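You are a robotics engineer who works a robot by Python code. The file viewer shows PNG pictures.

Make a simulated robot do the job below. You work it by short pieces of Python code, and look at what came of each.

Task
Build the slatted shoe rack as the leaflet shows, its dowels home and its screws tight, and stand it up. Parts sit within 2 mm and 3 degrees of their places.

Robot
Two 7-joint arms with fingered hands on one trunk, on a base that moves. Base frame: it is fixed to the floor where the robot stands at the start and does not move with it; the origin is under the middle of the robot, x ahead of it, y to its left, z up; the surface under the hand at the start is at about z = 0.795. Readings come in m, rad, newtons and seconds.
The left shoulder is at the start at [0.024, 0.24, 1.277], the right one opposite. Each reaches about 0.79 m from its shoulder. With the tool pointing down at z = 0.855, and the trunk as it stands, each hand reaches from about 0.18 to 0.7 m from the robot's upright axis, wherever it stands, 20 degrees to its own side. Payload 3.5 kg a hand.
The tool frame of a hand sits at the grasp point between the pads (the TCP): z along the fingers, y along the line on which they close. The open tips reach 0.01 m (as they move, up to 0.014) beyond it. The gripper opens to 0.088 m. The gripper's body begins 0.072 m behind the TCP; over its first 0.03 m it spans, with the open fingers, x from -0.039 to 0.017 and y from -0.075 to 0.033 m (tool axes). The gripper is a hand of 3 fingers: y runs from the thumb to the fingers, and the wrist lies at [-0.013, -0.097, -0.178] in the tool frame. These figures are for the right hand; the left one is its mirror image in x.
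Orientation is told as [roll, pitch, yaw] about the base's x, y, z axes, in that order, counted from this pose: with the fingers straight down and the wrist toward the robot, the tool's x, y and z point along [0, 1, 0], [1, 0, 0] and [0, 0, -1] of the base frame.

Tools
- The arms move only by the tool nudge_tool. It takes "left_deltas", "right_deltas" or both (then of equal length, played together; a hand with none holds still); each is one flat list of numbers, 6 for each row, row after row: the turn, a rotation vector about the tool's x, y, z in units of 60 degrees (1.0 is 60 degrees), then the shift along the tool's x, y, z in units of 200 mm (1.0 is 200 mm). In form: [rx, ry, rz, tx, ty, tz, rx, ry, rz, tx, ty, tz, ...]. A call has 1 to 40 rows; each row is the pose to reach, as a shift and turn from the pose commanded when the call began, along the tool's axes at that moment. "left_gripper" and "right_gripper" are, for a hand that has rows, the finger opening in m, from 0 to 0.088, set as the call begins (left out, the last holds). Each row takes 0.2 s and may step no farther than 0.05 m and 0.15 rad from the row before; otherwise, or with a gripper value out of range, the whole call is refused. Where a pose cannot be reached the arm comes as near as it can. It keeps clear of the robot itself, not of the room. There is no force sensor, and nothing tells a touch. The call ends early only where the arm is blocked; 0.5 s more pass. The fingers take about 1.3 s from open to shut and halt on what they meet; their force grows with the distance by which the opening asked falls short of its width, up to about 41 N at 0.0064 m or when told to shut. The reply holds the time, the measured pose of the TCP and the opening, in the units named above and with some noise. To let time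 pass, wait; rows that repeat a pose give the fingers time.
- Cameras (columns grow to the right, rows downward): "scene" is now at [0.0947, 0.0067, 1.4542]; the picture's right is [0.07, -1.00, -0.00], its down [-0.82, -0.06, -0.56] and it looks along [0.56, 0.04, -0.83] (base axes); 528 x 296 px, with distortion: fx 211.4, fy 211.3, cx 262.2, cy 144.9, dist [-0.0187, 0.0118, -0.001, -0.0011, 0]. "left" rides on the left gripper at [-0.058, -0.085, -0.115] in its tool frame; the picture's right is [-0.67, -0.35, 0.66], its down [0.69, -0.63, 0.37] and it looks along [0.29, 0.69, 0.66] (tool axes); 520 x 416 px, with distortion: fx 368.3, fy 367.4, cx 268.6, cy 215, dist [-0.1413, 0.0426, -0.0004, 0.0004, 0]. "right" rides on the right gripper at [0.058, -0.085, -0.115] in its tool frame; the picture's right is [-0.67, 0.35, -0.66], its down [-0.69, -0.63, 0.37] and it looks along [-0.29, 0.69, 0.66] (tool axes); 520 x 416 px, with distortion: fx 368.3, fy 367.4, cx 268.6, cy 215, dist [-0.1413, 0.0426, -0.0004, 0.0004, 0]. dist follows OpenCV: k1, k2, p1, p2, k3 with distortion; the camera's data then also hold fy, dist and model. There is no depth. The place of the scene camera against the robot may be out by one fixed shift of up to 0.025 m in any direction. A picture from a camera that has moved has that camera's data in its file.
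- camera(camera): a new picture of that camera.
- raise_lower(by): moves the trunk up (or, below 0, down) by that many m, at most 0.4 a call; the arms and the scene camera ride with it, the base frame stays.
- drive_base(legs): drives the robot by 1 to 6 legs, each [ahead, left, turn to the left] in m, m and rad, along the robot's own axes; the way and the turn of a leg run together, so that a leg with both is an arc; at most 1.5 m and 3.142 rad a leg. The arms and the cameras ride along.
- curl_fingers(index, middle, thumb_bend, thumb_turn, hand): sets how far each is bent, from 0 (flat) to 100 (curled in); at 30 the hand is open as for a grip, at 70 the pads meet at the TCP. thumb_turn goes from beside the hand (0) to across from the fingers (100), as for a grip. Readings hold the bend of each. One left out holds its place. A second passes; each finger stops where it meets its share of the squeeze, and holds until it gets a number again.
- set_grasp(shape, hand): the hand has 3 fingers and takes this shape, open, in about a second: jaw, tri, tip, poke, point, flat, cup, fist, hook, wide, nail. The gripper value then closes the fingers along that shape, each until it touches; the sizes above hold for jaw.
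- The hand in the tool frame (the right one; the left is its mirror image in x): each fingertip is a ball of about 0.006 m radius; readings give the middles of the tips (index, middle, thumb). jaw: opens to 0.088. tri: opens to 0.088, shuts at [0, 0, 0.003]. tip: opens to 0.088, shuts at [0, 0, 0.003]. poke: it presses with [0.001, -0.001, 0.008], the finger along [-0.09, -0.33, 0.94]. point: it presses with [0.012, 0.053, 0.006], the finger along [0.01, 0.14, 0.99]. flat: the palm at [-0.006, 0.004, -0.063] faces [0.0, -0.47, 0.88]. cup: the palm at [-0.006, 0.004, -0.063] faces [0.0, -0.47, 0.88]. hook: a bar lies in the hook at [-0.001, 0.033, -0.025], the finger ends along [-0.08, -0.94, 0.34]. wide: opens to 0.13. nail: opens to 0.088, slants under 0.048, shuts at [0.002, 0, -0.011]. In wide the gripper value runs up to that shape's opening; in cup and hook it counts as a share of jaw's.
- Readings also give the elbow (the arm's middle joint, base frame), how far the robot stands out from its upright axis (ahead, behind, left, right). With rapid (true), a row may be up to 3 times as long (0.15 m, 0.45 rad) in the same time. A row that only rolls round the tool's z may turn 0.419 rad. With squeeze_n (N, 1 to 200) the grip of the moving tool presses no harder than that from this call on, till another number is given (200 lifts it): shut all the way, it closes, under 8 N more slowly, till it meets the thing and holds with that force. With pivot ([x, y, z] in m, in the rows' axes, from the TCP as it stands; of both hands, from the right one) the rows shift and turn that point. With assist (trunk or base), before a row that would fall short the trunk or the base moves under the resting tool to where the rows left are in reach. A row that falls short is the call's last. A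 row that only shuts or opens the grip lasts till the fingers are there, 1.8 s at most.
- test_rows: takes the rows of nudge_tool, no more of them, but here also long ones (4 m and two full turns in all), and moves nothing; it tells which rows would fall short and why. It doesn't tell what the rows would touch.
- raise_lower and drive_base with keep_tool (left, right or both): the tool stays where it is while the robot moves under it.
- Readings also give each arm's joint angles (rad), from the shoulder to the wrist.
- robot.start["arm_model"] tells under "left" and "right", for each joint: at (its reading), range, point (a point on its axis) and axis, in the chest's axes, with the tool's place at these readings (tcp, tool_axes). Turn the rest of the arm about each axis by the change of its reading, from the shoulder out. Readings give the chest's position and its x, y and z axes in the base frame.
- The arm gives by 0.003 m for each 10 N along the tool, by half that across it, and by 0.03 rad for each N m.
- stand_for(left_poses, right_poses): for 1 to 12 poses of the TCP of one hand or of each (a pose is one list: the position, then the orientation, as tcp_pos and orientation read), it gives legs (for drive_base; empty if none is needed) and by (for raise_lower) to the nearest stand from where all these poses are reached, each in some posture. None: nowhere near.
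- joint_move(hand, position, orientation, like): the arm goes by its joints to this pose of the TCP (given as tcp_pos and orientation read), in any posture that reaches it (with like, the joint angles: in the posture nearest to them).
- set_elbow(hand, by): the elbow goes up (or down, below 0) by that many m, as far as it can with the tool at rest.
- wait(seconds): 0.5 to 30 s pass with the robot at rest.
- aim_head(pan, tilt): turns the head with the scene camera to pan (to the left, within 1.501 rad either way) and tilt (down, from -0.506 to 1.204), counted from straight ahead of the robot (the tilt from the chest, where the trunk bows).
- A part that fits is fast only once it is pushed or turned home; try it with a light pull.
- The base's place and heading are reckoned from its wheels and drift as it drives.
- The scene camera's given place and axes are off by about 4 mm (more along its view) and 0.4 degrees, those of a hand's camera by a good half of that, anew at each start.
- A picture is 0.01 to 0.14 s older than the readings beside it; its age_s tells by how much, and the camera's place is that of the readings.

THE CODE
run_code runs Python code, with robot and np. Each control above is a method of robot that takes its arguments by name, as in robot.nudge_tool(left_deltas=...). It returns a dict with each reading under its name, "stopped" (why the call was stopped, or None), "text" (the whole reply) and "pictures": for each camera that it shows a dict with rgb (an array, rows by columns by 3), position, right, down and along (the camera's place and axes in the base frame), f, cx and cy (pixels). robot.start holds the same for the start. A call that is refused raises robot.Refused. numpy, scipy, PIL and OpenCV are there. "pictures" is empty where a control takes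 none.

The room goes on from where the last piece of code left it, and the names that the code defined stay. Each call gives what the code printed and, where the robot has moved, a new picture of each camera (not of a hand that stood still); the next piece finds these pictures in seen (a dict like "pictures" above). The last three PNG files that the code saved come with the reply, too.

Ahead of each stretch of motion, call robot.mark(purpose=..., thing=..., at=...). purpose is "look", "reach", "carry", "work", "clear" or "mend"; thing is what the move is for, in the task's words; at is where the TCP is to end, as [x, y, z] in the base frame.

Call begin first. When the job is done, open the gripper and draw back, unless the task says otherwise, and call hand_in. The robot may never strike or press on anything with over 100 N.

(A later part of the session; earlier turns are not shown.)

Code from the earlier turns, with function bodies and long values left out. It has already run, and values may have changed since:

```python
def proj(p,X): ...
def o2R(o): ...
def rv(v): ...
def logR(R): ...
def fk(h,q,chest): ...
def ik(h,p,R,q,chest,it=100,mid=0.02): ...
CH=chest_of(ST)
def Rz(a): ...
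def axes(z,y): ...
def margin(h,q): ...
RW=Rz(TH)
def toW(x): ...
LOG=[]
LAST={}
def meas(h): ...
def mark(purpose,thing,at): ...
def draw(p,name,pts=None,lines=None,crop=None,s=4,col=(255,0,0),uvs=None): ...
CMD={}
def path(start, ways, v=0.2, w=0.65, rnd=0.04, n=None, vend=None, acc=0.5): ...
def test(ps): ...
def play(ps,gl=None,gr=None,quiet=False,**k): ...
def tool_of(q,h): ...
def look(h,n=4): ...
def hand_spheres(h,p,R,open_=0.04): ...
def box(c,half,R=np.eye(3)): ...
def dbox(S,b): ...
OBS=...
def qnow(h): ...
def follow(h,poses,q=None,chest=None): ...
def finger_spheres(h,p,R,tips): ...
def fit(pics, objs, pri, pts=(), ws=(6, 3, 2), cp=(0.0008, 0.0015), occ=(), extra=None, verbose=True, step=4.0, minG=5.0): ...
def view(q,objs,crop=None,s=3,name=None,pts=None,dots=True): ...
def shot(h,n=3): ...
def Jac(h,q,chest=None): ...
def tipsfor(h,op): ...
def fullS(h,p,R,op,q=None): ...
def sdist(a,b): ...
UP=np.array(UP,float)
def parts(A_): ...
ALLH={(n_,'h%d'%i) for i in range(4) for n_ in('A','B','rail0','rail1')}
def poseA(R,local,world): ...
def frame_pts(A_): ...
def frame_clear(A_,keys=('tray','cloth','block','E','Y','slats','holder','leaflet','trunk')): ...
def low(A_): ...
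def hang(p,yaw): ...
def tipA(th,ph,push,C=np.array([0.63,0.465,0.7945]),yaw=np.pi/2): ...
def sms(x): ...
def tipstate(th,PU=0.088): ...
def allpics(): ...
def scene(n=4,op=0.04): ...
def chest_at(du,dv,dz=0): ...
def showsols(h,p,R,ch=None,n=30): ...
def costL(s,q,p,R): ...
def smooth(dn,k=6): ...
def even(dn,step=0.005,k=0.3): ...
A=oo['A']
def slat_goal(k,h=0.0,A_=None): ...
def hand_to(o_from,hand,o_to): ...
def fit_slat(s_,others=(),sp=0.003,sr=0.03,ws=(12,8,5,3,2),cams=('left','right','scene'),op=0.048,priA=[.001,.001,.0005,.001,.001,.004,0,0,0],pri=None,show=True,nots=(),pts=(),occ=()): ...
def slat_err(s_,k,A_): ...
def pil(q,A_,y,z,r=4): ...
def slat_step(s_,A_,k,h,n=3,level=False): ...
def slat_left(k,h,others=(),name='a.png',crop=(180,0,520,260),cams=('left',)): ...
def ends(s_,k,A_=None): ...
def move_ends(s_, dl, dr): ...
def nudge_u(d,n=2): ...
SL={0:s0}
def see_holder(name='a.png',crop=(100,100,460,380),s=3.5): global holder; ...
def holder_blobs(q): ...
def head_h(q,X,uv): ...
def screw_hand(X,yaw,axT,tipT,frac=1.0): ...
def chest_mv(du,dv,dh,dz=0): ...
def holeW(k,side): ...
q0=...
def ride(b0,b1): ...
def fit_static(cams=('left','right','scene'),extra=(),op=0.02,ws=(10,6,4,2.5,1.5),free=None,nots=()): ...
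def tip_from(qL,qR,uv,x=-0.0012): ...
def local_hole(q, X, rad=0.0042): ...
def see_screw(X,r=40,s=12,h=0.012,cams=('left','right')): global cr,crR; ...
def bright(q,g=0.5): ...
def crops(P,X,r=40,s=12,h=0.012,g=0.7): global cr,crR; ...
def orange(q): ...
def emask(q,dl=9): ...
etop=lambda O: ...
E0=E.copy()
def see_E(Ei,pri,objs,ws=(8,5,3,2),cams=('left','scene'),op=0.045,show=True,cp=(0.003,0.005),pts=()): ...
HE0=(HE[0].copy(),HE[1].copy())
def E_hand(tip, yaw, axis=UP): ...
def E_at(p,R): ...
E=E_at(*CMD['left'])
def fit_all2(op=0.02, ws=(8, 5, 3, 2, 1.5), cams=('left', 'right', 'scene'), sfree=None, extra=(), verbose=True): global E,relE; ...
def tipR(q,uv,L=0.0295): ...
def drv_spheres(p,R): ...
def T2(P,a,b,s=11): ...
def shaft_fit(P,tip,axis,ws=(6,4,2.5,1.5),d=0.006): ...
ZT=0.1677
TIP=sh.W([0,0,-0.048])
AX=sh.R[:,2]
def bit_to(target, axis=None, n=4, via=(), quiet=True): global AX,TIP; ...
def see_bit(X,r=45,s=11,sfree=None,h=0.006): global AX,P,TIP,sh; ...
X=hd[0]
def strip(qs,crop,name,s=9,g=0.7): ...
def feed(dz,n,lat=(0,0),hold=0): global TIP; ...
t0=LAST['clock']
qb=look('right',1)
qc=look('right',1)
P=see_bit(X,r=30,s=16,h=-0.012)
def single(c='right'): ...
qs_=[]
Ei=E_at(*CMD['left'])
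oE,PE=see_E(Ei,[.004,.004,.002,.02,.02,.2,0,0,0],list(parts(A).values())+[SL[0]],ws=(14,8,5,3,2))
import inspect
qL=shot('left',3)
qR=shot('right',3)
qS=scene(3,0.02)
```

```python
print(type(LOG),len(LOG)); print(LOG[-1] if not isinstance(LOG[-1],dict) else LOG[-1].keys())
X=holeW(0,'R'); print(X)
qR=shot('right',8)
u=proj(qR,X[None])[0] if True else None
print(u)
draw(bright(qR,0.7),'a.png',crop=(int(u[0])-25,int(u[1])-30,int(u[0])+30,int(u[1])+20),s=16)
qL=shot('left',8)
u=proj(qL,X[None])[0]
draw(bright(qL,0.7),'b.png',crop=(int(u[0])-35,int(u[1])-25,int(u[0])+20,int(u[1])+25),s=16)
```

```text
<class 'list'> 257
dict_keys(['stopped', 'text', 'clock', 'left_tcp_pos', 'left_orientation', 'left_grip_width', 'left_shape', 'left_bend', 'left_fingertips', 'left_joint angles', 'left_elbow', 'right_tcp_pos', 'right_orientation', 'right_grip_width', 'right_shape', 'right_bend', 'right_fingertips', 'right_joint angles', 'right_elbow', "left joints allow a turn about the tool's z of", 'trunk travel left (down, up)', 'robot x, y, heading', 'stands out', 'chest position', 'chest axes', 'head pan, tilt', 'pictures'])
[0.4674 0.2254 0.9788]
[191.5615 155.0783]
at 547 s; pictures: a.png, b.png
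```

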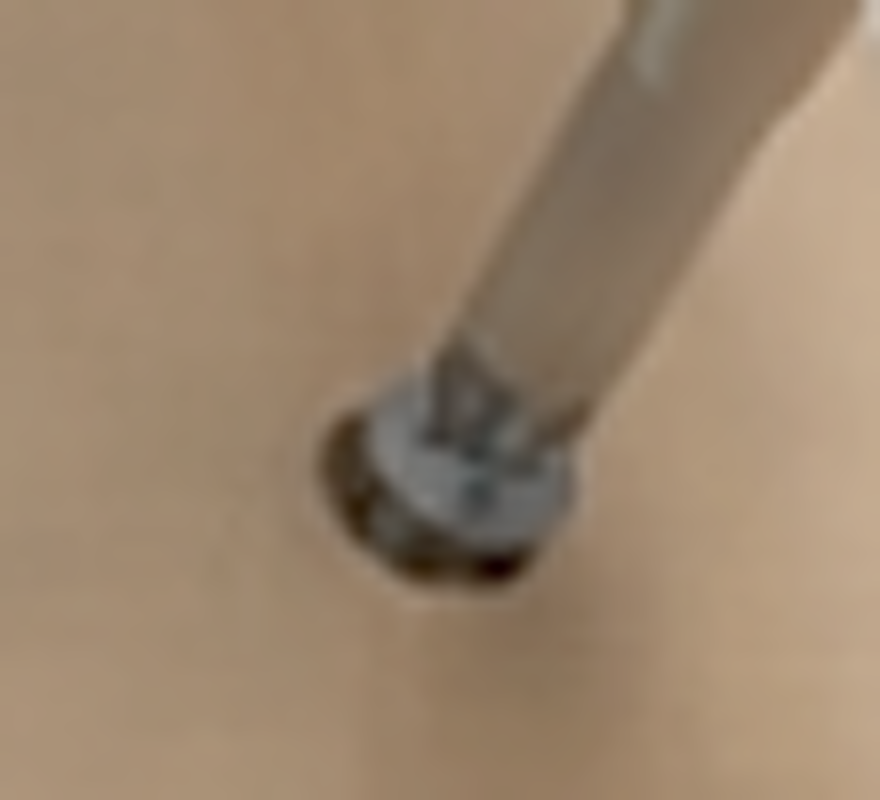

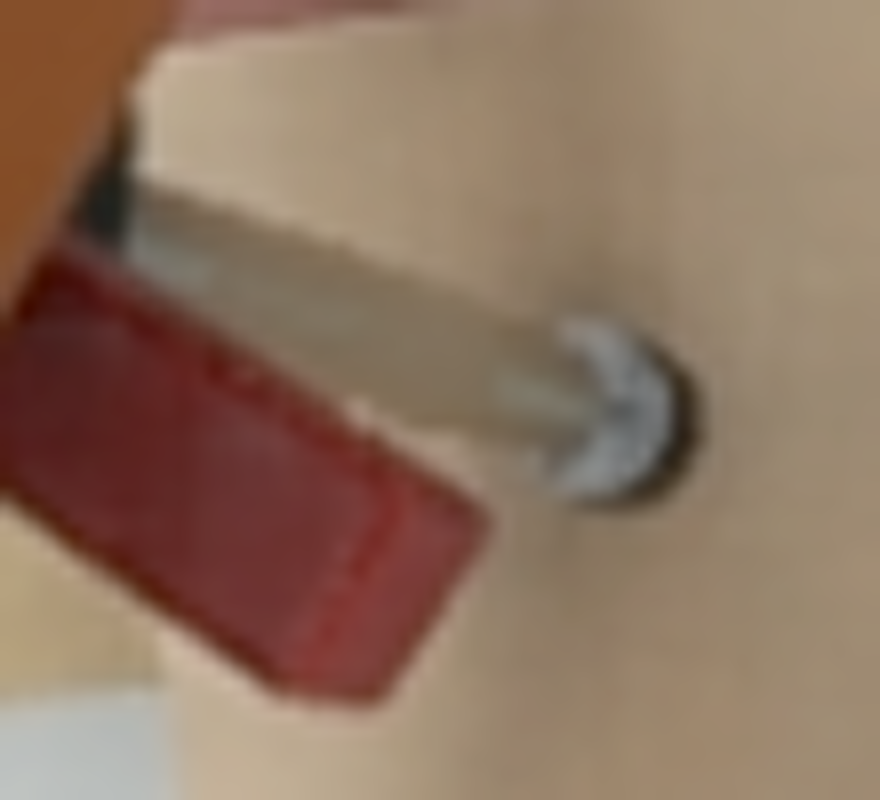

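```python
Rc=CMD['left'][1]
for r in LOG[-16:]:
    R=RW.T@o2R(r['left_orientation']); p=toW(r['left_tcp_pos'])
    print(round(r['clock'],1),p.round(4),(logR(R@Rc.T)*1e3).round(1),r['left_grip_width'],r['left_bend'],(np.array(r['left_fingertips'])*1e3).round(1).tolist(),r['stopped'])
print(robot.start['arm_model']['left'].keys() if isinstance(robot.start['arm_model']['left'],dict) else robot.start['arm_model']['left'])
```

```text
509.7 [0.7925 0.5398 0.9847] [-56.8   3.4 888.3] 0.0344 [56.0, 55.0, 55.0, 100.0] [[-5.3, 21.9, 2.8], [9.3, 23.2, 2.7], [0.8, -26.6, 2.3]] None
511.2 [0.7924 0.54   0.9849] [-56.8   3.4 888.3] 0.0302 [56.0, 55.0, 55.0, 100.0] [[-5.8, 22.4, 3.0], [8.7, 21.4, 2.9], [0.4, -27.0, 3.6]] None
512.5 [0.7924 0.5401 0.985 ] [-56.8   3.4 888.3] 0.0299 [56.0, 55.0, 55.0, 100.0] [[-4.4, 21.7, 3.2], [9.9, 22.0, 2.8], [-0.4, -26.6, 3.1]] None
514.9 [0.7913 0.5402 1.061 ] [-55.7   5.1 888.4] 0.0314 [56.0, 56.0, 55.0, 100.0] [[-4.8, 20.9, 2.8], [9.1, 21.9, 4.3], [0.3, -28.1, 2.6]] None
518.6 [0.5081 0.3662 1.2037] [-33.8  31.5   1.8] 0.033 [56.0, 55.0, 51.0, 100.0] [[-5.1, 20.4, 4.0], [9.1, 21.9, 4.3], [0.7, -28.7, 3.5]] None
520.1 [0.5085 0.3661 1.2037] [-33.8  31.5   1.8] 0.0335 [56.0, 56.0, 52.0, 100.0] [[-4.7, 20.5, 2.7], [9.1, 21.9, 4.3], [-0.3, -27.8, 3.0]] None
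521.9 [0.5085 0.3661 1.2037] [-33.8  31.5   1.8] 0.0306 [56.0, 56.0, 55.0, 100.0] [[-4.7, 20.5, 2.7], [10.6, 20.9, 4.2], [-0.3, -27.8, 3.0]] None
523.4 [0.5085 0.3661 1.2037] [-33.8  31.5   1.8] 0.0331 [56.0, 55.0, 51.0, 100.0] [[-4.5, 21.4, 3.3], [9.1, 21.8, 4.1], [-0.3, -27.8, 3.0]] None
524.5 [0.5085 0.3661 1.2037] [-33.8  31.5   1.8] 0.0327 [56.0, 56.0, 53.0, 100.0] [[-4.5, 21.4, 3.3], [9.1, 21.8, 4.1], [-0.3, -27.8, 3.0]] None
527.2 [0.4695 0.2257 1.1845] [-29.7  16.5   2.6] 0.0319 [56.0, 56.0, 52.0, 100.0] [[-4.5, 20.8, 2.7], [8.7, 22.1, 4.7], [-0.3, -27.8, 3.0]] None
528.7 [0.4685 0.2252 1.1825] [-10.5  -4.8   1.3] 0.0319 [56.0, 56.0, 55.0, 100.0] [[-4.5, 20.8, 2.7], [8.7, 22.1, 4.7], [-0.3, -27.8, 3.0]] None
530.0 [0.4682 0.2269 1.1807] [-10.5  -4.8   1.3] 0.0321 [56.0, 56.0, 52.0, 100.0] [[-4.5, 20.8, 2.7], [8.7, 22.1, 4.7], [-0.3, -27.8, 3.0]] None
531.5 [0.4676 0.2251 1.1767] [-10.5  -4.8   1.3] 0.0327 [57.0, 56.0, 53.0, 100.0] [[-4.5, 20.8, 2.7], [9.2, 21.2, 3.6], [-0.3, -27.8, 3.0]] None
532.8 [0.4709 0.2227 1.1759] [-11.9  -4.4   8.3] 0.0334 [57.0, 57.0, 54.0, 100.0] [[-4.5, 20.8, 2.7], [9.2, 21.2, 3.6], [-1.3, -28.2, 3.3]] None
539.7 [0.4699 0.222  1.1701] [-12.7  -5.   11.3] 0.0326 [56.0, 57.0, 55.0, 100.0] [[-5.1, 21.0, 3.2], [10.3, 20.2, 3.2], [-1.3, -28.2, 3.3]] None
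544.7 [0.4711 0.2232 1.1625] [-14.2  -2.4  13.3] 0.032 [56.0, 60.0, 55.0, 94.0] [[-3.2, 22.1, 3.4], [10.2, 18.4, 2.5], [-11.0, -27.2, 2.0]] None
dict_keys(['at', 'range', 'point', 'axis', 'slides', 'tcp', 'tool_axes'])
at 547 s; pictures: none, as the robot has not moved
```

```python
for h,sg in(('left',1),('right',-1)):
    a=np.array([r[h+'_fingertips'][2][0] for r in LOG if h+'_fingertips' in r])*1e3*sg; b=np.array([r[h+'_bend'][3] for r in LOG if h+'_bend' in r])
    print(h,np.sort(a)[:8],np.sort(a)[-8:],np.sort(b)[:8],b.max())
print(robot.start['arm_model']['right']['range'])
```

```text
left [-11.   -2.2  -1.3  -1.3  -1.1  -1.1  -0.8  -0.8] [ 1.4  2.7  3.6  4.7  6.7  7.2  8.6 10.6] [94. 97. 97. 97. 98. 98. 98. 98.] 100.0
right [-4.8 -3.8 -1.9 -1.9 -1.6 -1.6 -1.5 -1.4] [1.6 1.7 1.8 1.8 1.8 1.8 2.  2.2] [97. 97. 97. 97. 98. 98. 98. 98.] 100.0
[[-1.15192, 2.96706], [-0.40143, 2.56563], [-2.56563, 2.56563], [0.03491, 2.51327], [-2.86234, 2.86234], [-2.86234, 2.86234], [-3.00197, 3.00197]]
at 547 s; pictures: none, as the robot has not moved
```

```python
Ei=E.copy(); Ei.p=np.array([0.4655,0.2245,1.1465]); Ei.R=axes(UP,[0.62,0.78,0])
qs=[]
for c in('left','right','scene'):
    q=scene(4,0.02) if c=='scene' else shot(c,3)
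    if c!='scene': q['cp']=(0.003,0.005)
    q['not']=ALLH; qs.append(emask(q))
o,P=fit(qs,[Ei]+list(parts(A).values())+list(SL.values()),{'E':[.004,.004,.004,.02,.02,.06,0,0,0]},ws=(8,5,3,2,1.5),minG=3,step=3,verbose=False)
print(o['E'],o['E'].W([0,0,-ZT])); 
for q in P[:2]: t=tool_of(q,q['cam']); print(q['cam'],t[0],meas(q['cam'])[0],CMD[q['cam']][0])
view(P[0],o,s=2,name='a.png'); view(P[2],o,s=2,name='b.png')
print(CH, fk('right',qnow('right'),CH)[2][1])
H6=[holeW(k,s) for k in range(3) for s in 'RL']; print(np.array(H6))
def Rside(az,pitch):
    a=np.radians(az); p=np.radians(pitch)
    return axes([np.cos(a)*np.cos(p),np.sin(a)*np.cos(p),-np.sin(p)],[np.sin(a),-np.cos(a),0])
for az in (40,52,70,90,110,130,142):
    for pit in(0,20,40):
        out=[]
        for X in (H6[0],H6[1],H6[4],H6[5]):
            q,e=ik('right',X+[0,0,0.14],Rside(az,pit),qnow('right'),CH,200); out.append('%.3f/%.2f'%(e,margin('right',q)))
            if X is H6[0]: q0=q
        print(az,pit,out,q0.round(2),fk('right',q0,CH)[2][3].round(2))
```

```text
E p [0.4633 0.2246 1.1464] z-axis [-0.0152 -0.0076  0.9999] x-axis [ 0.7823 -0.6229  0.0072] dim [ 41.1  41.1 107.6] [0.4659 0.2258 0.9787]
left [0.4686 0.2217 1.1593] [0.4711 0.2232 1.1625] [0.4685 0.2215 1.1598]
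right [0.4742 0.1408 1.0026] [0.4752 0.1414 1.0023] [0.4742 0.1408 1.0026]
(array([0.1115, 0.3909, 1.2784]), array([[ 0.9996,  0.0043,  0.0295],
       [-0.0043,  1.    , -0.0012],
       [-0.0295,  0.0011,  0.9996]])) [0.1668 0.1531 1.2884]
[[0.4674 0.2254 0.9788]
 [0.459  0.5232 0.9793]
 [0.5354 0.2273 0.9789]
 [0.527  0.5251 0.9794]
 [0.6034 0.2292 0.979 ]
 [0.595  0.5271 0.9795]]
40 0 ['0.050/0.03', '0.000/0.03', '0.000/0.27', '0.000/0.50'] [-0.56  0.01 -0.32  2.48  2.83  0.38 -1.57] [0.   0.17 1.01]
40 20 ['0.068/0.03', '0.000/0.03', '0.000/0.14', '0.000/0.16'] [ 1.73  0.53 -2.54  2.48  1.81  2.83 -0.28] [0.47 0.11 1.33]
40 40 ['0.076/0.03', '0.000/0.03', '0.000/0.06', '0.000/0.03'] [-0.1  -0.37 -0.37  2.48 -0.11 -1.65  1.56] [0.14 0.27 1.  ]
52 0 ['0.039/0.03', '0.000/0.48', '0.000/0.28', '0.000/0.64'] [-0.43  0.44 -0.28  2.48  2.83  0.39 -1.19] [0.03 0.03 1.02]
52 20 ['0.064/0.03', '0.000/0.07', '0.000/0.17', '0.000/0.31'] [ 1.61  1.01 -2.54  2.48  1.8   1.97 -0.01] [ 0.41 -0.03  1.33]
52 40 ['0.080/0.03', '0.000/0.05', '0.000/0.18', '0.000/0.06'] [ 0.05 -0.37  0.04  2.48  0.53 -1.82  1.28] [0.18 0.26 1.  ]
70 0 ['0.000/0.05', '0.000/0.36', '0.000/0.09', '0.000/0.61'] [-0.3   0.95 -0.29  2.46  2.75  0.22 -0.57] [ 0.09 -0.09  1.1 ]
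70 20 ['0.089/0.03', '0.000/0.28', '0.000/0.19', '0.000/0.52'] [-0.07  1.32 -0.42  2.48  2.83  0.48 -0.65] [ 0.16 -0.14  1.19]
70 40 ['0.052/0.03', '0.000/0.31', '0.000/0.27', '0.000/0.31'] [ 0.05  0.62 -0.    2.48  1.2  -1.5   1.69] [ 0.19 -0.03  1.03]
90 0 ['0.000/0.10', '0.000/0.36', '0.000/0.10', '0.000/0.60'] [-0.15  1.12 -0.3   2.27  2.76 -0.27 -0.13] [ 0.14 -0.12  1.14]
90 20 ['0.000/0.04', '0.000/0.27', '0.000/0.08', '0.000/0.71'] [ 0.12  1.54 -0.55  2.41  2.82  0.05 -0.28] [ 0.19 -0.15  1.26]
90 40 ['0.006/0.03', '0.000/0.27', '0.000/0.31', '0.000/0.70'] [ 0.03  0.91 -0.    2.48  1.47 -1.23  1.45] [ 0.18 -0.09  1.09]
110 0 ['0.000/0.09', '0.000/0.49', '0.000/0.04', '0.000/0.12'] [ 0.05  1.06 -0.31  2.04  2.78 -0.83  0.21] [ 0.18 -0.11  1.12]
110 20 ['0.000/0.05', '0.000/0.39', '0.000/0.06', '0.000/0.78'] [ 0.32  1.45 -0.62  2.18  2.81 -0.53 -0.02] [ 0.22 -0.14  1.24]
110 40 ['0.000/0.18', '0.000/0.35', '0.000/0.17', '0.000/0.86'] [ 1.17  1.68 -1.48  2.34  2.51 -0.26  0.09] [ 0.25 -0.13  1.34]
130 0 ['0.000/0.04', '0.000/0.06', '0.000/0.03', '0.000/0.03'] [ 0.25  0.86 -0.28  1.79  2.83 -1.43  0.55] [ 0.24 -0.07  1.09]
130 20 ['0.000/0.05', '0.000/0.62', '0.000/0.03', '0.000/0.13'] [ 0.46  1.23 -0.59  1.93  2.81 -1.12  0.23] [ 0.26 -0.12  1.19]
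130 40 ['0.000/0.03', '0.000/0.54', '0.000/0.04', '0.000/0.56'] [ 1.12  1.54 -1.34  2.11  2.83 -0.74 -0.11] [ 0.28 -0.13  1.32]
142 0 ['0.000/0.03', '0.000/0.03', '0.000/0.03', '0.000/0.03'] [ 0.33  0.45  0.04  1.64  2.83 -2.15  1.11] [0.27 0.03 1.03]
142 20 ['0.000/0.03', '0.000/0.28', '0.000/0.03', '0.000/0.03'] [ 0.52  1.05 -0.51  1.78  2.83 -1.5   0.41] [ 0.29 -0.09  1.15]
142 40 ['0.000/0.04', '0.000/0.69', '0.000/0.03', '0.000/0.25'] [ 0.98  1.4  -1.1   1.97  2.83 -1.06 -0.01] [ 0.3  -0.12  1.28]
at 547 s; pictures: a.png, b.png
```

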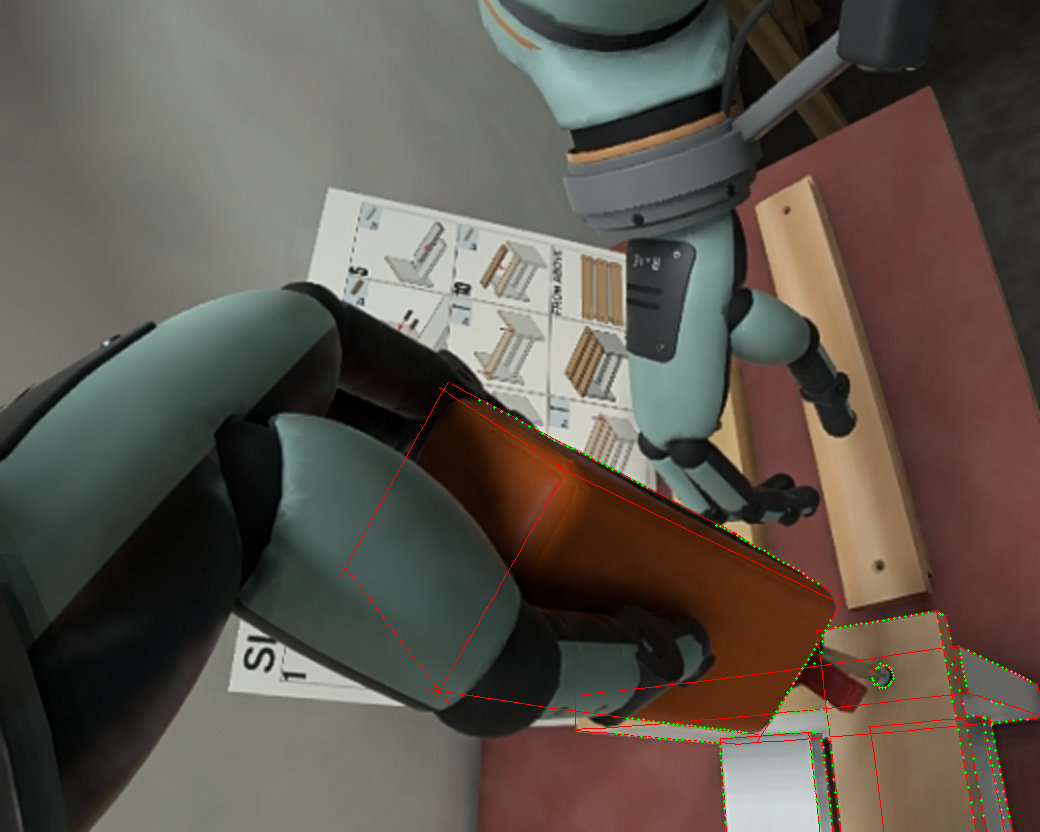

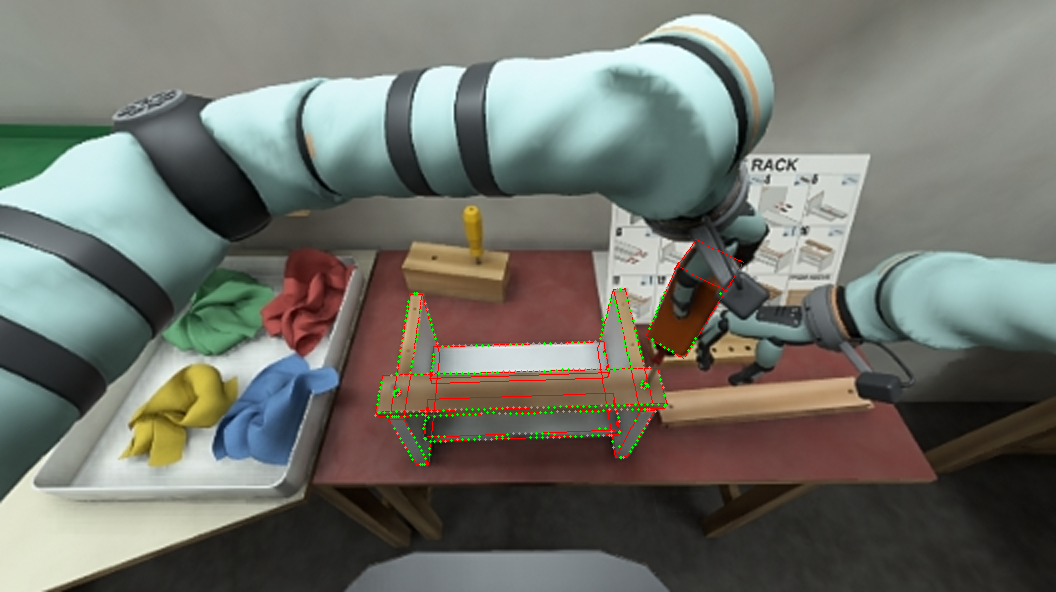

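```python
E=o['E']
def nullscan(h,p,R,q0,steps=40,d=0.06):
    q,e=ik(h,p,R,q0,CH,200); out=[(margin(h,q),q)] if e<1e-3 else []
    for sg in(1,-1):
        qq=q.copy(); prev=None
        for i in range(steps):
            nv=np.linalg.svd(Jac(h,qq))[2][-1]
            if prev is None: nv=nv*sg
            elif nv@prev<0: nv=-nv
            prev=nv; qq,e=ik(h,p,R,qq+nv*d,CH,30)
            if e>1e-3: break
            out.append((margin(h,qq),qq))
    return out
for az in (110,120,130,142):
    for pit in(30,40,50,60):
        out=[]
        for X in (H6[0],H6[1],H6[2],H6[4],H6[5]):
            s=nullscan('right',X+[0,0,0.135],Rside(az,pit),qnow('right'))
            if s:
                m,q=max(s,key=lambda a:a[0]); out.append('%.2f'%m)
            else: out.append('--'); q=None
            if X is H6[0]: q0=q
        print(az,pit,out,None if q0 is None else (q0.round(2),fk('right',q0,CH)[2][3].round(2)))
SLh=np.concatenate([fullS('left',*CMD['left'],0.04,qnow('left')),finger_spheres('left',*CMD['left'],LAST['left_fingertips'])])
def sd(Sa,Sb): return (np.linalg.norm(Sa[:,None,:3]-Sb[None,:,:3],axis=2)-Sa[:,None,3]-Sb[None,:,3]).min()
for pit in(20,30,40,50,60):
    for zz in(-0.04,-0.035,-0.03):
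        Sr=fullS('right',E.W([0,0,zz]),Rside(141.5,pit),0.07); print(pit,zz,round(sd(Sr,SLh)*1e3,1),round(dbox(Sr,(E.p,E.R,E.dim/2) ).min()*1e3,1) if False else '')
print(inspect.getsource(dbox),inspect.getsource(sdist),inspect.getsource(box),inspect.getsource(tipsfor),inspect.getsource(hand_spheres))
```

```text
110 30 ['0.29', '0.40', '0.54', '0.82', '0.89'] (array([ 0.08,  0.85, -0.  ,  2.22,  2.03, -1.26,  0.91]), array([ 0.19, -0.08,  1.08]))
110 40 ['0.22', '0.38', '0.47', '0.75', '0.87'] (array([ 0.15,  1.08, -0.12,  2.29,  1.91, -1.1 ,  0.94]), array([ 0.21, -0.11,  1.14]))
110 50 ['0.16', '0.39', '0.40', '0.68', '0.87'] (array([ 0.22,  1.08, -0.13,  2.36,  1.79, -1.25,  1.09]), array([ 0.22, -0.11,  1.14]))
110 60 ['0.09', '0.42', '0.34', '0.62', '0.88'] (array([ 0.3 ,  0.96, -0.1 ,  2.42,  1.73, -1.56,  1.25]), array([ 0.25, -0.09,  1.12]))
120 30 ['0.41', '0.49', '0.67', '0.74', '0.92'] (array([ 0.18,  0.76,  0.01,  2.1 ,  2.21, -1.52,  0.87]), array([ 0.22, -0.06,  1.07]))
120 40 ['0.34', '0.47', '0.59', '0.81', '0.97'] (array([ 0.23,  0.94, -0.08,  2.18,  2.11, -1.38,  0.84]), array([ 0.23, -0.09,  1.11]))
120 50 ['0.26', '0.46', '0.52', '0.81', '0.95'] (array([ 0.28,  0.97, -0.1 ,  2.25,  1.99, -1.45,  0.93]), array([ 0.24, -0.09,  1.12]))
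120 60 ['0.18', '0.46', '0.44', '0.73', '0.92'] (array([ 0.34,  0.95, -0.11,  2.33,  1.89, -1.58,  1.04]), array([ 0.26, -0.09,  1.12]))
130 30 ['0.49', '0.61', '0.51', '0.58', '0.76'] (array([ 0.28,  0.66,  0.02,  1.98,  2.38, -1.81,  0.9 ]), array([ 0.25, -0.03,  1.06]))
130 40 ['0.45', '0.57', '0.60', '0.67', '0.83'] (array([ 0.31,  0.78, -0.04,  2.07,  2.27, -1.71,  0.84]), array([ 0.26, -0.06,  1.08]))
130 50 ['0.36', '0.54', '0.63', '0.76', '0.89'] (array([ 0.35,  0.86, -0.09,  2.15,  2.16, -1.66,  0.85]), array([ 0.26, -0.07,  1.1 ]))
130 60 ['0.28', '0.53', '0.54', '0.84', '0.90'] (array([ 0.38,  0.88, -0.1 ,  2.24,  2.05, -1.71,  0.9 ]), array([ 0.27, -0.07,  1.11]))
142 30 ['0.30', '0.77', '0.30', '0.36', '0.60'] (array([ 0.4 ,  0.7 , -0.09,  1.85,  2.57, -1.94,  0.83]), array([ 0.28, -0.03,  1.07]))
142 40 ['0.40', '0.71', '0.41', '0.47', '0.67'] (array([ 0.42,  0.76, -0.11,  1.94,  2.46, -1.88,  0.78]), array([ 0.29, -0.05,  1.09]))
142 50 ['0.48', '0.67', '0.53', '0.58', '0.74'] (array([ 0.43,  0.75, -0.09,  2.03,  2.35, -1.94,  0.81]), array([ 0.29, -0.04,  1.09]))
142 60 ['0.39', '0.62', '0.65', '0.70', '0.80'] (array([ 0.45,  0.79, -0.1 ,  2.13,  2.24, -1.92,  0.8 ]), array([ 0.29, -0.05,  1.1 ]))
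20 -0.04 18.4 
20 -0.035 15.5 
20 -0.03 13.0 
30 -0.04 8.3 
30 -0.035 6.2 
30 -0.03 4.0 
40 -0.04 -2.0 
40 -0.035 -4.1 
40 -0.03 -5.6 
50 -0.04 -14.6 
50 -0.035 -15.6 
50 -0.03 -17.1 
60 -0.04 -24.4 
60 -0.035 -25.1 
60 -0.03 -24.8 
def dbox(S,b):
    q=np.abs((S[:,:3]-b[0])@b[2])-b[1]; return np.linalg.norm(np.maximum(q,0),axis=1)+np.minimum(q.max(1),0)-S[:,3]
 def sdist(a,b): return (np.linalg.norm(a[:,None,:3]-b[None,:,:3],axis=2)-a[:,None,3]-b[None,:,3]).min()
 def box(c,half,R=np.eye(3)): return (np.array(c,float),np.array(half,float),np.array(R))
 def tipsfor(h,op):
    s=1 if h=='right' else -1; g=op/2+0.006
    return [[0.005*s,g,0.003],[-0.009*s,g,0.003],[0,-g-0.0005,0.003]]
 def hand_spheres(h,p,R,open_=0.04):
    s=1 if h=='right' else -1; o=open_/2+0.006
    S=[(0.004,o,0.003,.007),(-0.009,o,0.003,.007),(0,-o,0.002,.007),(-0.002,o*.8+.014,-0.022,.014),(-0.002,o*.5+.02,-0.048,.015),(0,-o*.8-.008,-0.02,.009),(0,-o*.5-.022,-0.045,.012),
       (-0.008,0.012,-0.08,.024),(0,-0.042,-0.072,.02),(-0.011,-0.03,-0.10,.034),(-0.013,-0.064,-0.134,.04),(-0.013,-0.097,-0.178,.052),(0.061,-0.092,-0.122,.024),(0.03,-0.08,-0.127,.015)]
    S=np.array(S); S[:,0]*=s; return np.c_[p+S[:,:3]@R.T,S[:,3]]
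at 547 s; pictures: none, as the robot has not moved
```

```python
TIP=np.array([0.4674,0.2254,0.9678]); AX=UP.copy()
def Espheres(k): return np.array([np.r_[k.W([0,0,z]),r_] for z,r_ in [(-0.068,.016),(-0.078,.012)]+[(z,.004) for z in np.arange(-0.08,-0.165,-0.008)]]+[np.r_[k.W([x,0,-0.068]),0.007] for x in(-0.03,-0.02,0.02,0.03)])
def chk_right(ps,k,op,SLh):
    Q,Er=follow('right',ps); out=[]
    for i,(p,R) in enumerate(ps):
        S=fullS('right',p,R,op if np.isscalar(op) else op[min(i,len(op)-1)],Q[i])
        out.append((int(sdist(S,SLh)*1e3),int(dbox(S,(k.p,k.dim/2,k.R)).min()*1e3),int(sdist(S,Espheres(k))*1e3),int(min(dbox(S,b).min() for b in OBS.values())*1e3)))
    print('left/body/nose/room',out); print(Er.max().round(4),Q[-1].round(2),np.abs(np.diff(Q,axis=0)).max(0).round(2)); print(test({'right':ps}))
print(OBS.keys())
Rs_=Rside(132,25); G=E.W([0,0,-0.031])-0.003*Rs_[:,2]
Rm=rv(0.55*logR(Rs_@CMD['right'][1].T))@CMD['right'][1]
psG=path(CMD['right'],[(np.array([0.497,0.150,1.085]),Rm),(G-0.055*Rs_[:,2]-[0,0,0.012],Rs_),(G,Rs_)],v=0.15,rnd=0.025)
chk_right(psG,E,0.075,SLh)
```

```text
dict_keys(['table', 'table2', 'tray', 'A', 'B', 'block', 'Y', 'slats', 'holder', 'leaflet', 'wall', 'rail0', 'rail1', 'shelf', 'trunk', 'cloth', 's0', 'scr', 'scr2'])
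left/body/nose/room [(67, 39, 26, 31), (64, 41, 25, 40), (57, 44, 24, 57), (54, 44, 24, 76), (50, 43, 24, 93), (46, 40, 27, 105), (40, 35, 33, 109), (35, 31, 38, 108), (31, 23, 40, 108), (20, 12, 36, 108), (9, 10, 29, 108), (6, 10, 28, 108)]
0.0001 [ 0.46  1.23 -0.56  1.94  2.74 -1.16  0.27] [0.26 0.1  0.36 0.08 0.25 0.16 0.2 ]
every row is in reach
right fingertips at the last pose, as now bent (base frame): [[0.51, 0.159, 1.119], [0.513, 0.154, 1.107], [0.482, 0.138, 1.116]]
at 547 s; pictures: scene
```

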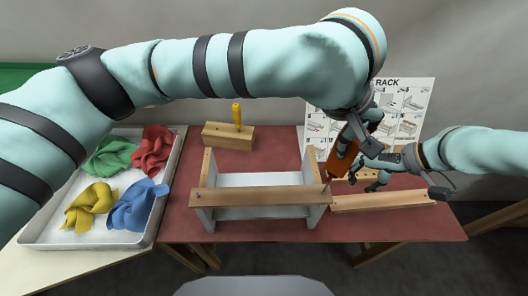

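```python
Rs_=Rside(132,22); G=E.W([0,0,-0.033])-0.003*Rs_[:,2]
Rm=rv(0.55*logR(Rs_@CMD['right'][1].T))@CMD['right'][1]
psG=path(CMD['right'],[(np.array([0.497,0.150,1.085]),Rm),(G-0.06*Rs_[:,2]-[0,0,0.012],Rs_),(G-0.03*Rs_[:,2]-[0,0,0.004],Rs_)],v=0.15,rnd=0.025)
chk_right(psG,E,0.075,SLh)
mark('reach','screwdriver',G)
r=play({'right':psG},gr=0.075,squeeze_n=41)
print(meas('left')[0],LAST['left_fingertips'],CH)
```

```text
left/body/nose/room [(67, 39, 26, 31), (64, 41, 25, 39), (59, 44, 24, 53), (56, 44, 23, 71), (53, 44, 24, 87), (50, 42, 26, 101), (46, 40, 31, 108), (42, 37, 36, 108), (38, 35, 41, 107), (33, 27, 41, 106), (28, 17, 37, 106), (27, 14, 36, 106)]
0.0001 [ 0.44  1.15 -0.45  1.81  2.79 -1.34  0.35] [0.25 0.11 0.35 0.07 0.24 0.17 0.19]
every row is in reach
right fingertips at the last pose, as now bent (base frame): [[0.525, 0.136, 1.125], [0.528, 0.131, 1.112], [0.497, 0.114, 1.121]]
right n 12 at [0.4866 0.2026 1.122 ] err mm [2.3 0.5 0.3] rot [-0.002  0.006 -0.   ] grip 0.075 q [ 0.43  1.12 -0.41  1.81  2.76 -1.38  0.4 ]
["right joints allow a turn about the tool's z of: [1.92, -0.524]"]
[0.4703 0.2228 1.1615] [[-0.0033, 0.0223, 0.0036], [0.0089, 0.0178, 0.0021], [-0.0096, -0.0277, 0.0021]] (array([0.1115, 0.3913, 1.2789]), array([[ 0.9995,  0.0043,  0.03  ],
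       [-0.0043,  1.    , -0.0013],
       [-0.03  ,  0.0012,  0.9995]]))
at 549 s; pictures: scene, right
```

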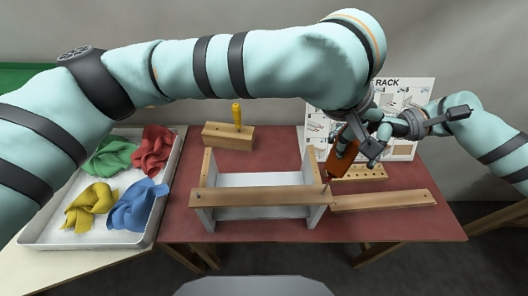

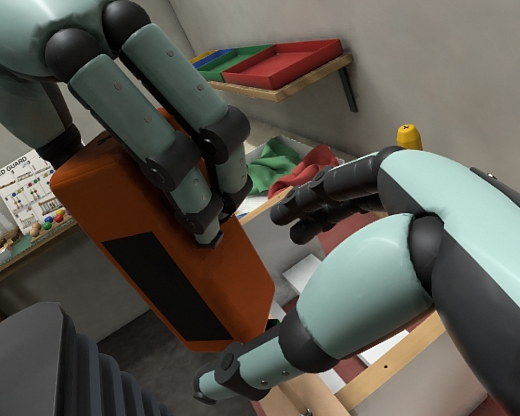

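```python
def fitE2(Ei,cams=('left','right','scene'),pri=[.003,.003,.003,.015,.015,.05,0,0,0],show=True,st=('left','right'),op=0.02):
    qs=[]
    for c in cams:
        q=scene(4,op) if c=='scene' else shot(c,3)
        if c!='scene': q['cp']=(0.003,0.005)
        q['not']=ALLH; qs.append(emask(q))
    o,P=fit(qs,[Ei]+list(parts(A).values())+list(SL.values()),{'E':pri},ws=(8,5,3,2,1.5),minG=3,step=3,verbose=False)
    k=o['E']; print(k,'tip',k.W([0,0,-ZT]),'az %.1f'%np.degrees(np.arctan2(-k.R[1,0],-k.R[0,0])))
    for q in P:
        if q['cam']!='scene':
            t=tool_of(q,q['cam']); print(q['cam'],'true',t[0],'true-meas',((t[0]-meas(q['cam'])[0])*1e3).round(1),'true-cmd',((t[0]-CMD[q['cam']][0])*1e3).round(1),'E in hand',((k.p-t[0])@t[1]*1e3).round(1))
    if show:
        for q,n_ in zip(P,('a.png','b.png')): view(q,o,s=2,name=n_)
    return o,P
o,P=fitE2(E)
```

```text
E p [0.462  0.2253 1.1465] z-axis [-0.0516  0.0007  0.9987] x-axis [ 0.7653 -0.6424  0.04  ] dim [ 41.1  41.1 107.6] tip [0.4706 0.2252 0.979 ] az 140.0
left true [0.4686 0.2217 1.1588] true-meas [-1.7 -1.1 -2.7] true-cmd [ 0.   0.2 -0.9] E in hand [-4.4 -6.4 12.2]
right true [0.486  0.2005 1.1211] true-meas [-0.5 -2.1 -0.9] true-cmd [ 1.7 -1.6 -0.6] E in hand [36.3 -1.7 22.8]
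at 549 s; pictures: a.png, b.png
```

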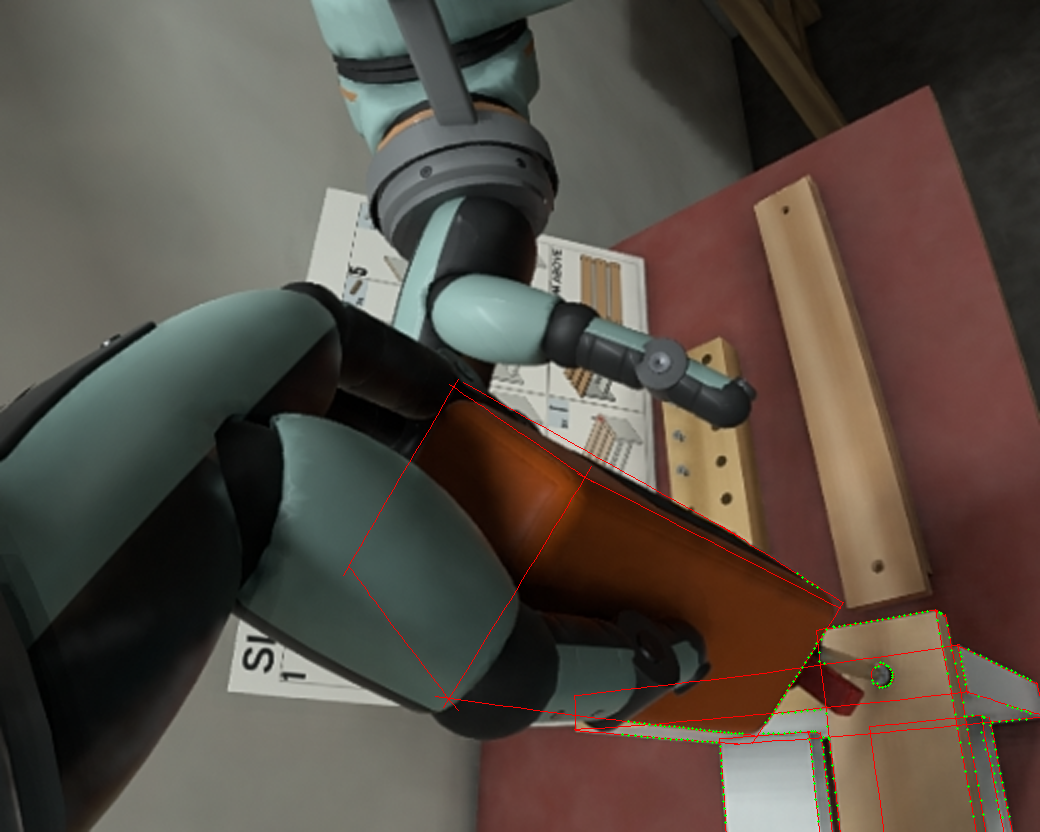

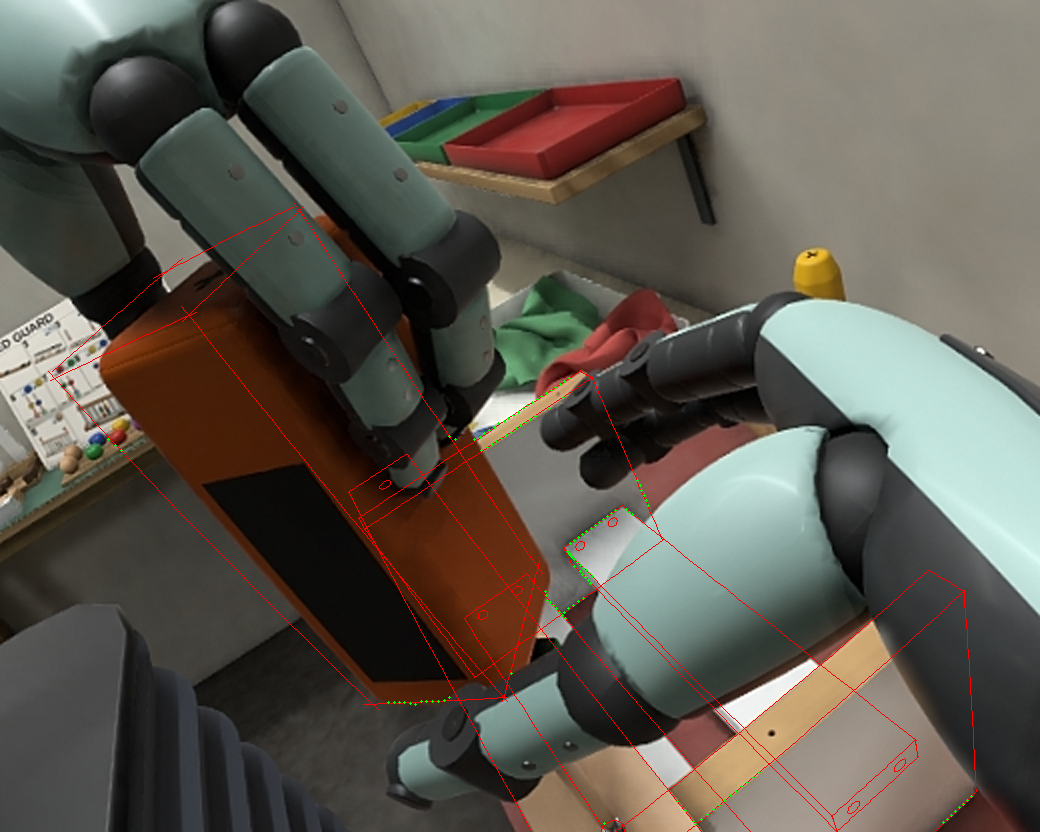

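```python
CMD['right']=(CMD['right'][0]+np.array([0.0015,-0.0012,-0.0005]),CMD['right'][1])
ps=path(CMD['right'],[(G,Rs_)],v=0.08,n=4)
r=play({'right':ps})
mark('work','steady the screwdriver',G)
r=play({'right':[CMD['right']]},gr=0.028,squeeze_n=41)
print(LAST['right_fingertips'],LAST['right_bend'],'\n',meas('left')[0],LAST['left_fingertips'],LAST['left_bend'],logR(meas('left')[1]@CMD['left'][1].T))
qL=shot('left',3); draw(bright(qL,0.8),'a.png',s=2); qR=shot('right',3); draw(bright(qR,0.7),'b.png',s=2)
```

```text
right n 4 at [0.4664 0.224  1.1159] err mm [0.7 1.3 1.4] rot [-0.002  0.006 -0.   ] grip 0.075 q [ 0.36  1.07 -0.36  1.92  2.65 -1.32  0.46]
["right joints allow a turn about the tool's z of: [1.92, -0.524]"]
right n 1 at [0.4664 0.2249 1.1163] err mm [0.7 2.2 1.8] rot [-0.004  0.007 -0.   ] grip 0.0283 q [ 0.36  1.06 -0.36  1.92  2.65 -1.33  0.47]
["right joints allow a turn about the tool's z of: [1.92, -0.524]"]
[[0.0051, 0.0249, 0.0027], [-0.0082, 0.0244, 0.0027], [0.0009, -0.0238, 0.0029]] [54.0, 53.0, 55.0, 100.0] 
 [0.4701 0.2223 1.1603] [[-0.004, 0.0213, 0.003], [0.0096, 0.0175, 0.0033], [-0.0102, -0.0273, 0.0024]] [55.0, 59.0, 55.0, 95.0] [-0.014   0.0012  0.0114]
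at 553 s; pictures: scene, right, a.png, b.png
```

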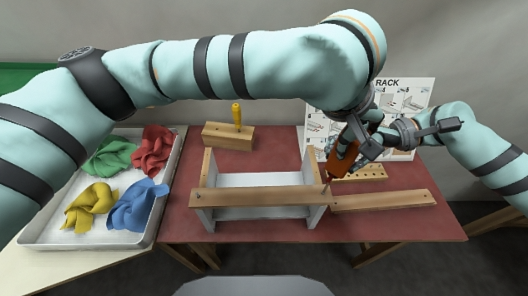

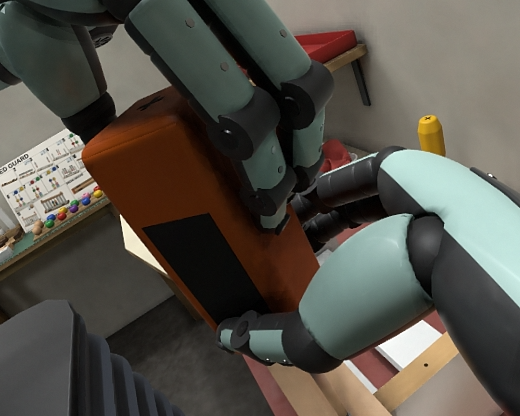

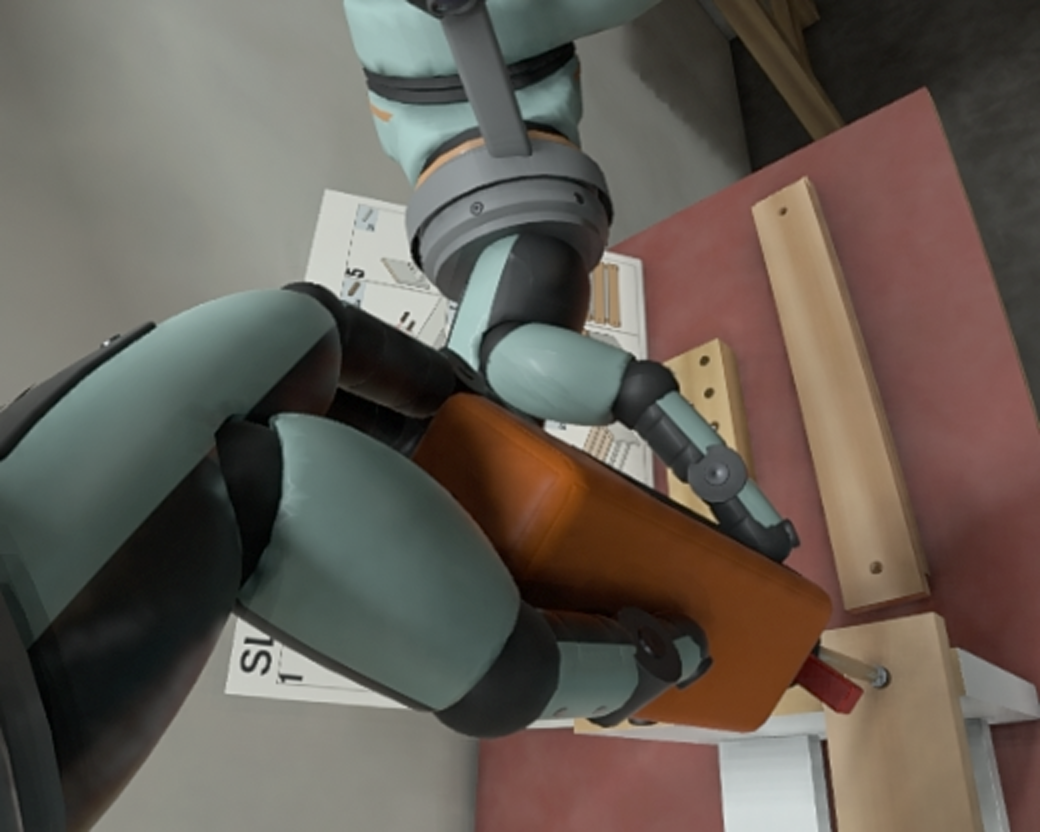

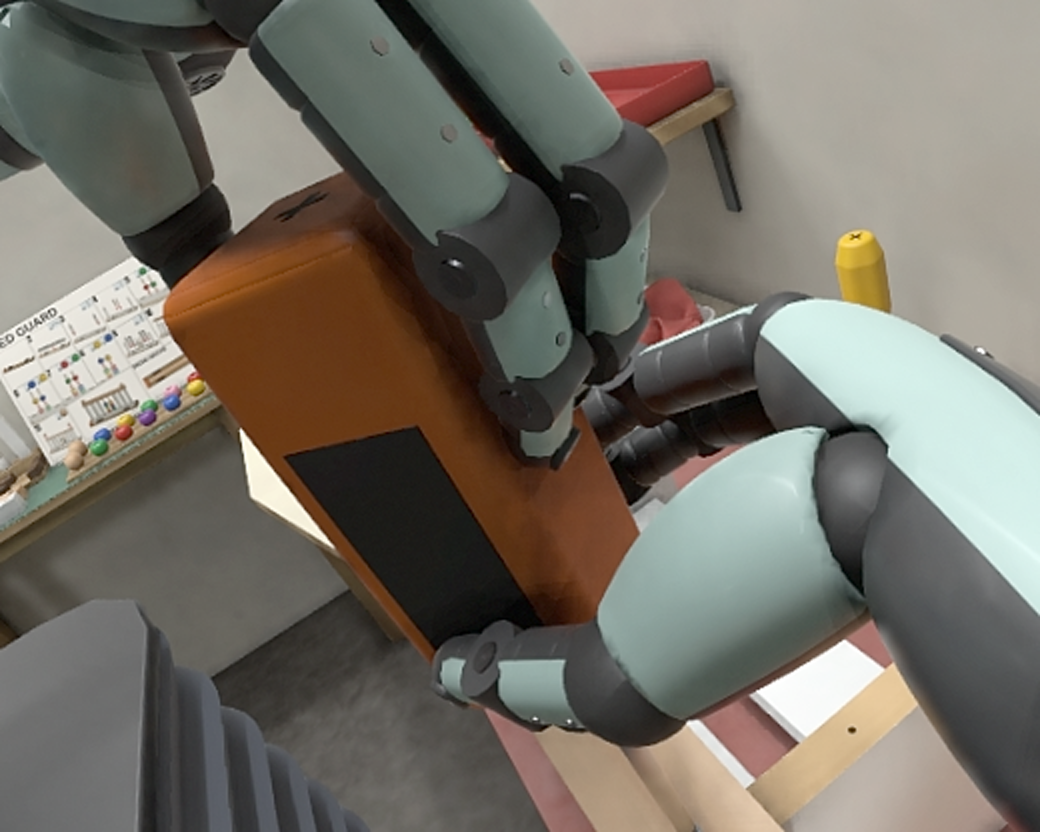

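```python
def feed2(dz,n,hold=0,lat=(0,0),quiet=False):
    global TIP
    ps={}
    for h in('left','right'):
        p0,R0=CMD[h]; ps[h]=[(p0+np.r_[np.array(lat)*(i+1)/n,-dz*(i+1)/n],R0) for i in range(n)]; ps[h]+=[ps[h][-1]]*hold
    r=play(ps,quiet=True); TIP=TIP+np.r_[lat,-dz]; state(); return r
def state():
    for h in('left','right'):
        m=meas(h); print(h,m[0].round(4),'err',((m[0]-CMD[h][0])*1e3).round(1),'rot',(logR(m[1]@CMD[h][1].T)*1e3).round(1),(np.array(LAST[h+'_fingertips'])*1e3).round(1).tolist(),LAST[h+'_bend'])
    print('t',LAST['clock'],LAST['stopped'])
def cropat(q,X,r=22): u=proj(q,np.array(X)[None])[0]; return (int(u[0])-r,int(u[1])-r,int(u[0])+r,int(u[1])+r)
X=holeW(0,'R'); q0=shot('left',1); state()
mark('work','tighten front right screw',CMD['left'][0]-[0,0,0.005])
r=feed2(0.005,6,hold=3)
q1=shot('left',1); q2=shot('left',1); q3=shot('left',1)
strip([q0,q1,q2,q3],cropat(q1,X),'a.png',s=8)
qL=shot('left',3); draw(bright(qL,0.8),'b.png',s=2)
```

```text
left [0.4701 0.2223 1.1603] err [1.6 0.8 0.5] rot [-14.    1.2  11.4] [[-4.0, 21.3, 3.0], [9.6, 17.5, 3.3], [-10.2, -27.3, 2.4]] [55.0, 59.0, 55.0, 95.0]
right [0.4664 0.2249 1.1163] err [0.7 2.2 1.8] rot [-3.7  7.4 -0.3] [[5.1, 24.9, 2.7], [-8.2, 24.4, 2.7], [0.9, -23.8, 2.9]] [54.0, 53.0, 55.0, 100.0]
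t 552.4 None
["left joints allow a turn about the tool's z of: [1.92, -1.222]", "right joints allow a turn about the tool's z of: [1.92, -0.524]"]
left [0.4695 0.2228 1.158 ] err [1.  1.3 3.2] rot [-14.    1.2  13.4] [[-4.0, 21.3, 3.0], [10.3, 18.7, 1.9], [-10.2, -27.3, 2.4]] [55.0, 60.0, 55.0, 95.0]
right [0.4661 0.2252 1.1116] err [0.4 2.4 2.1] rot [3.3 7.  6.6] [[6.0, 22.8, 3.7], [-8.5, 25.0, 4.3], [0.0, -25.6, 2.0]] [54.0, 53.0, 55.0, 100.0]
t 555.0 None
at 555 s; pictures: scene, right, left, a.png, b.png
```

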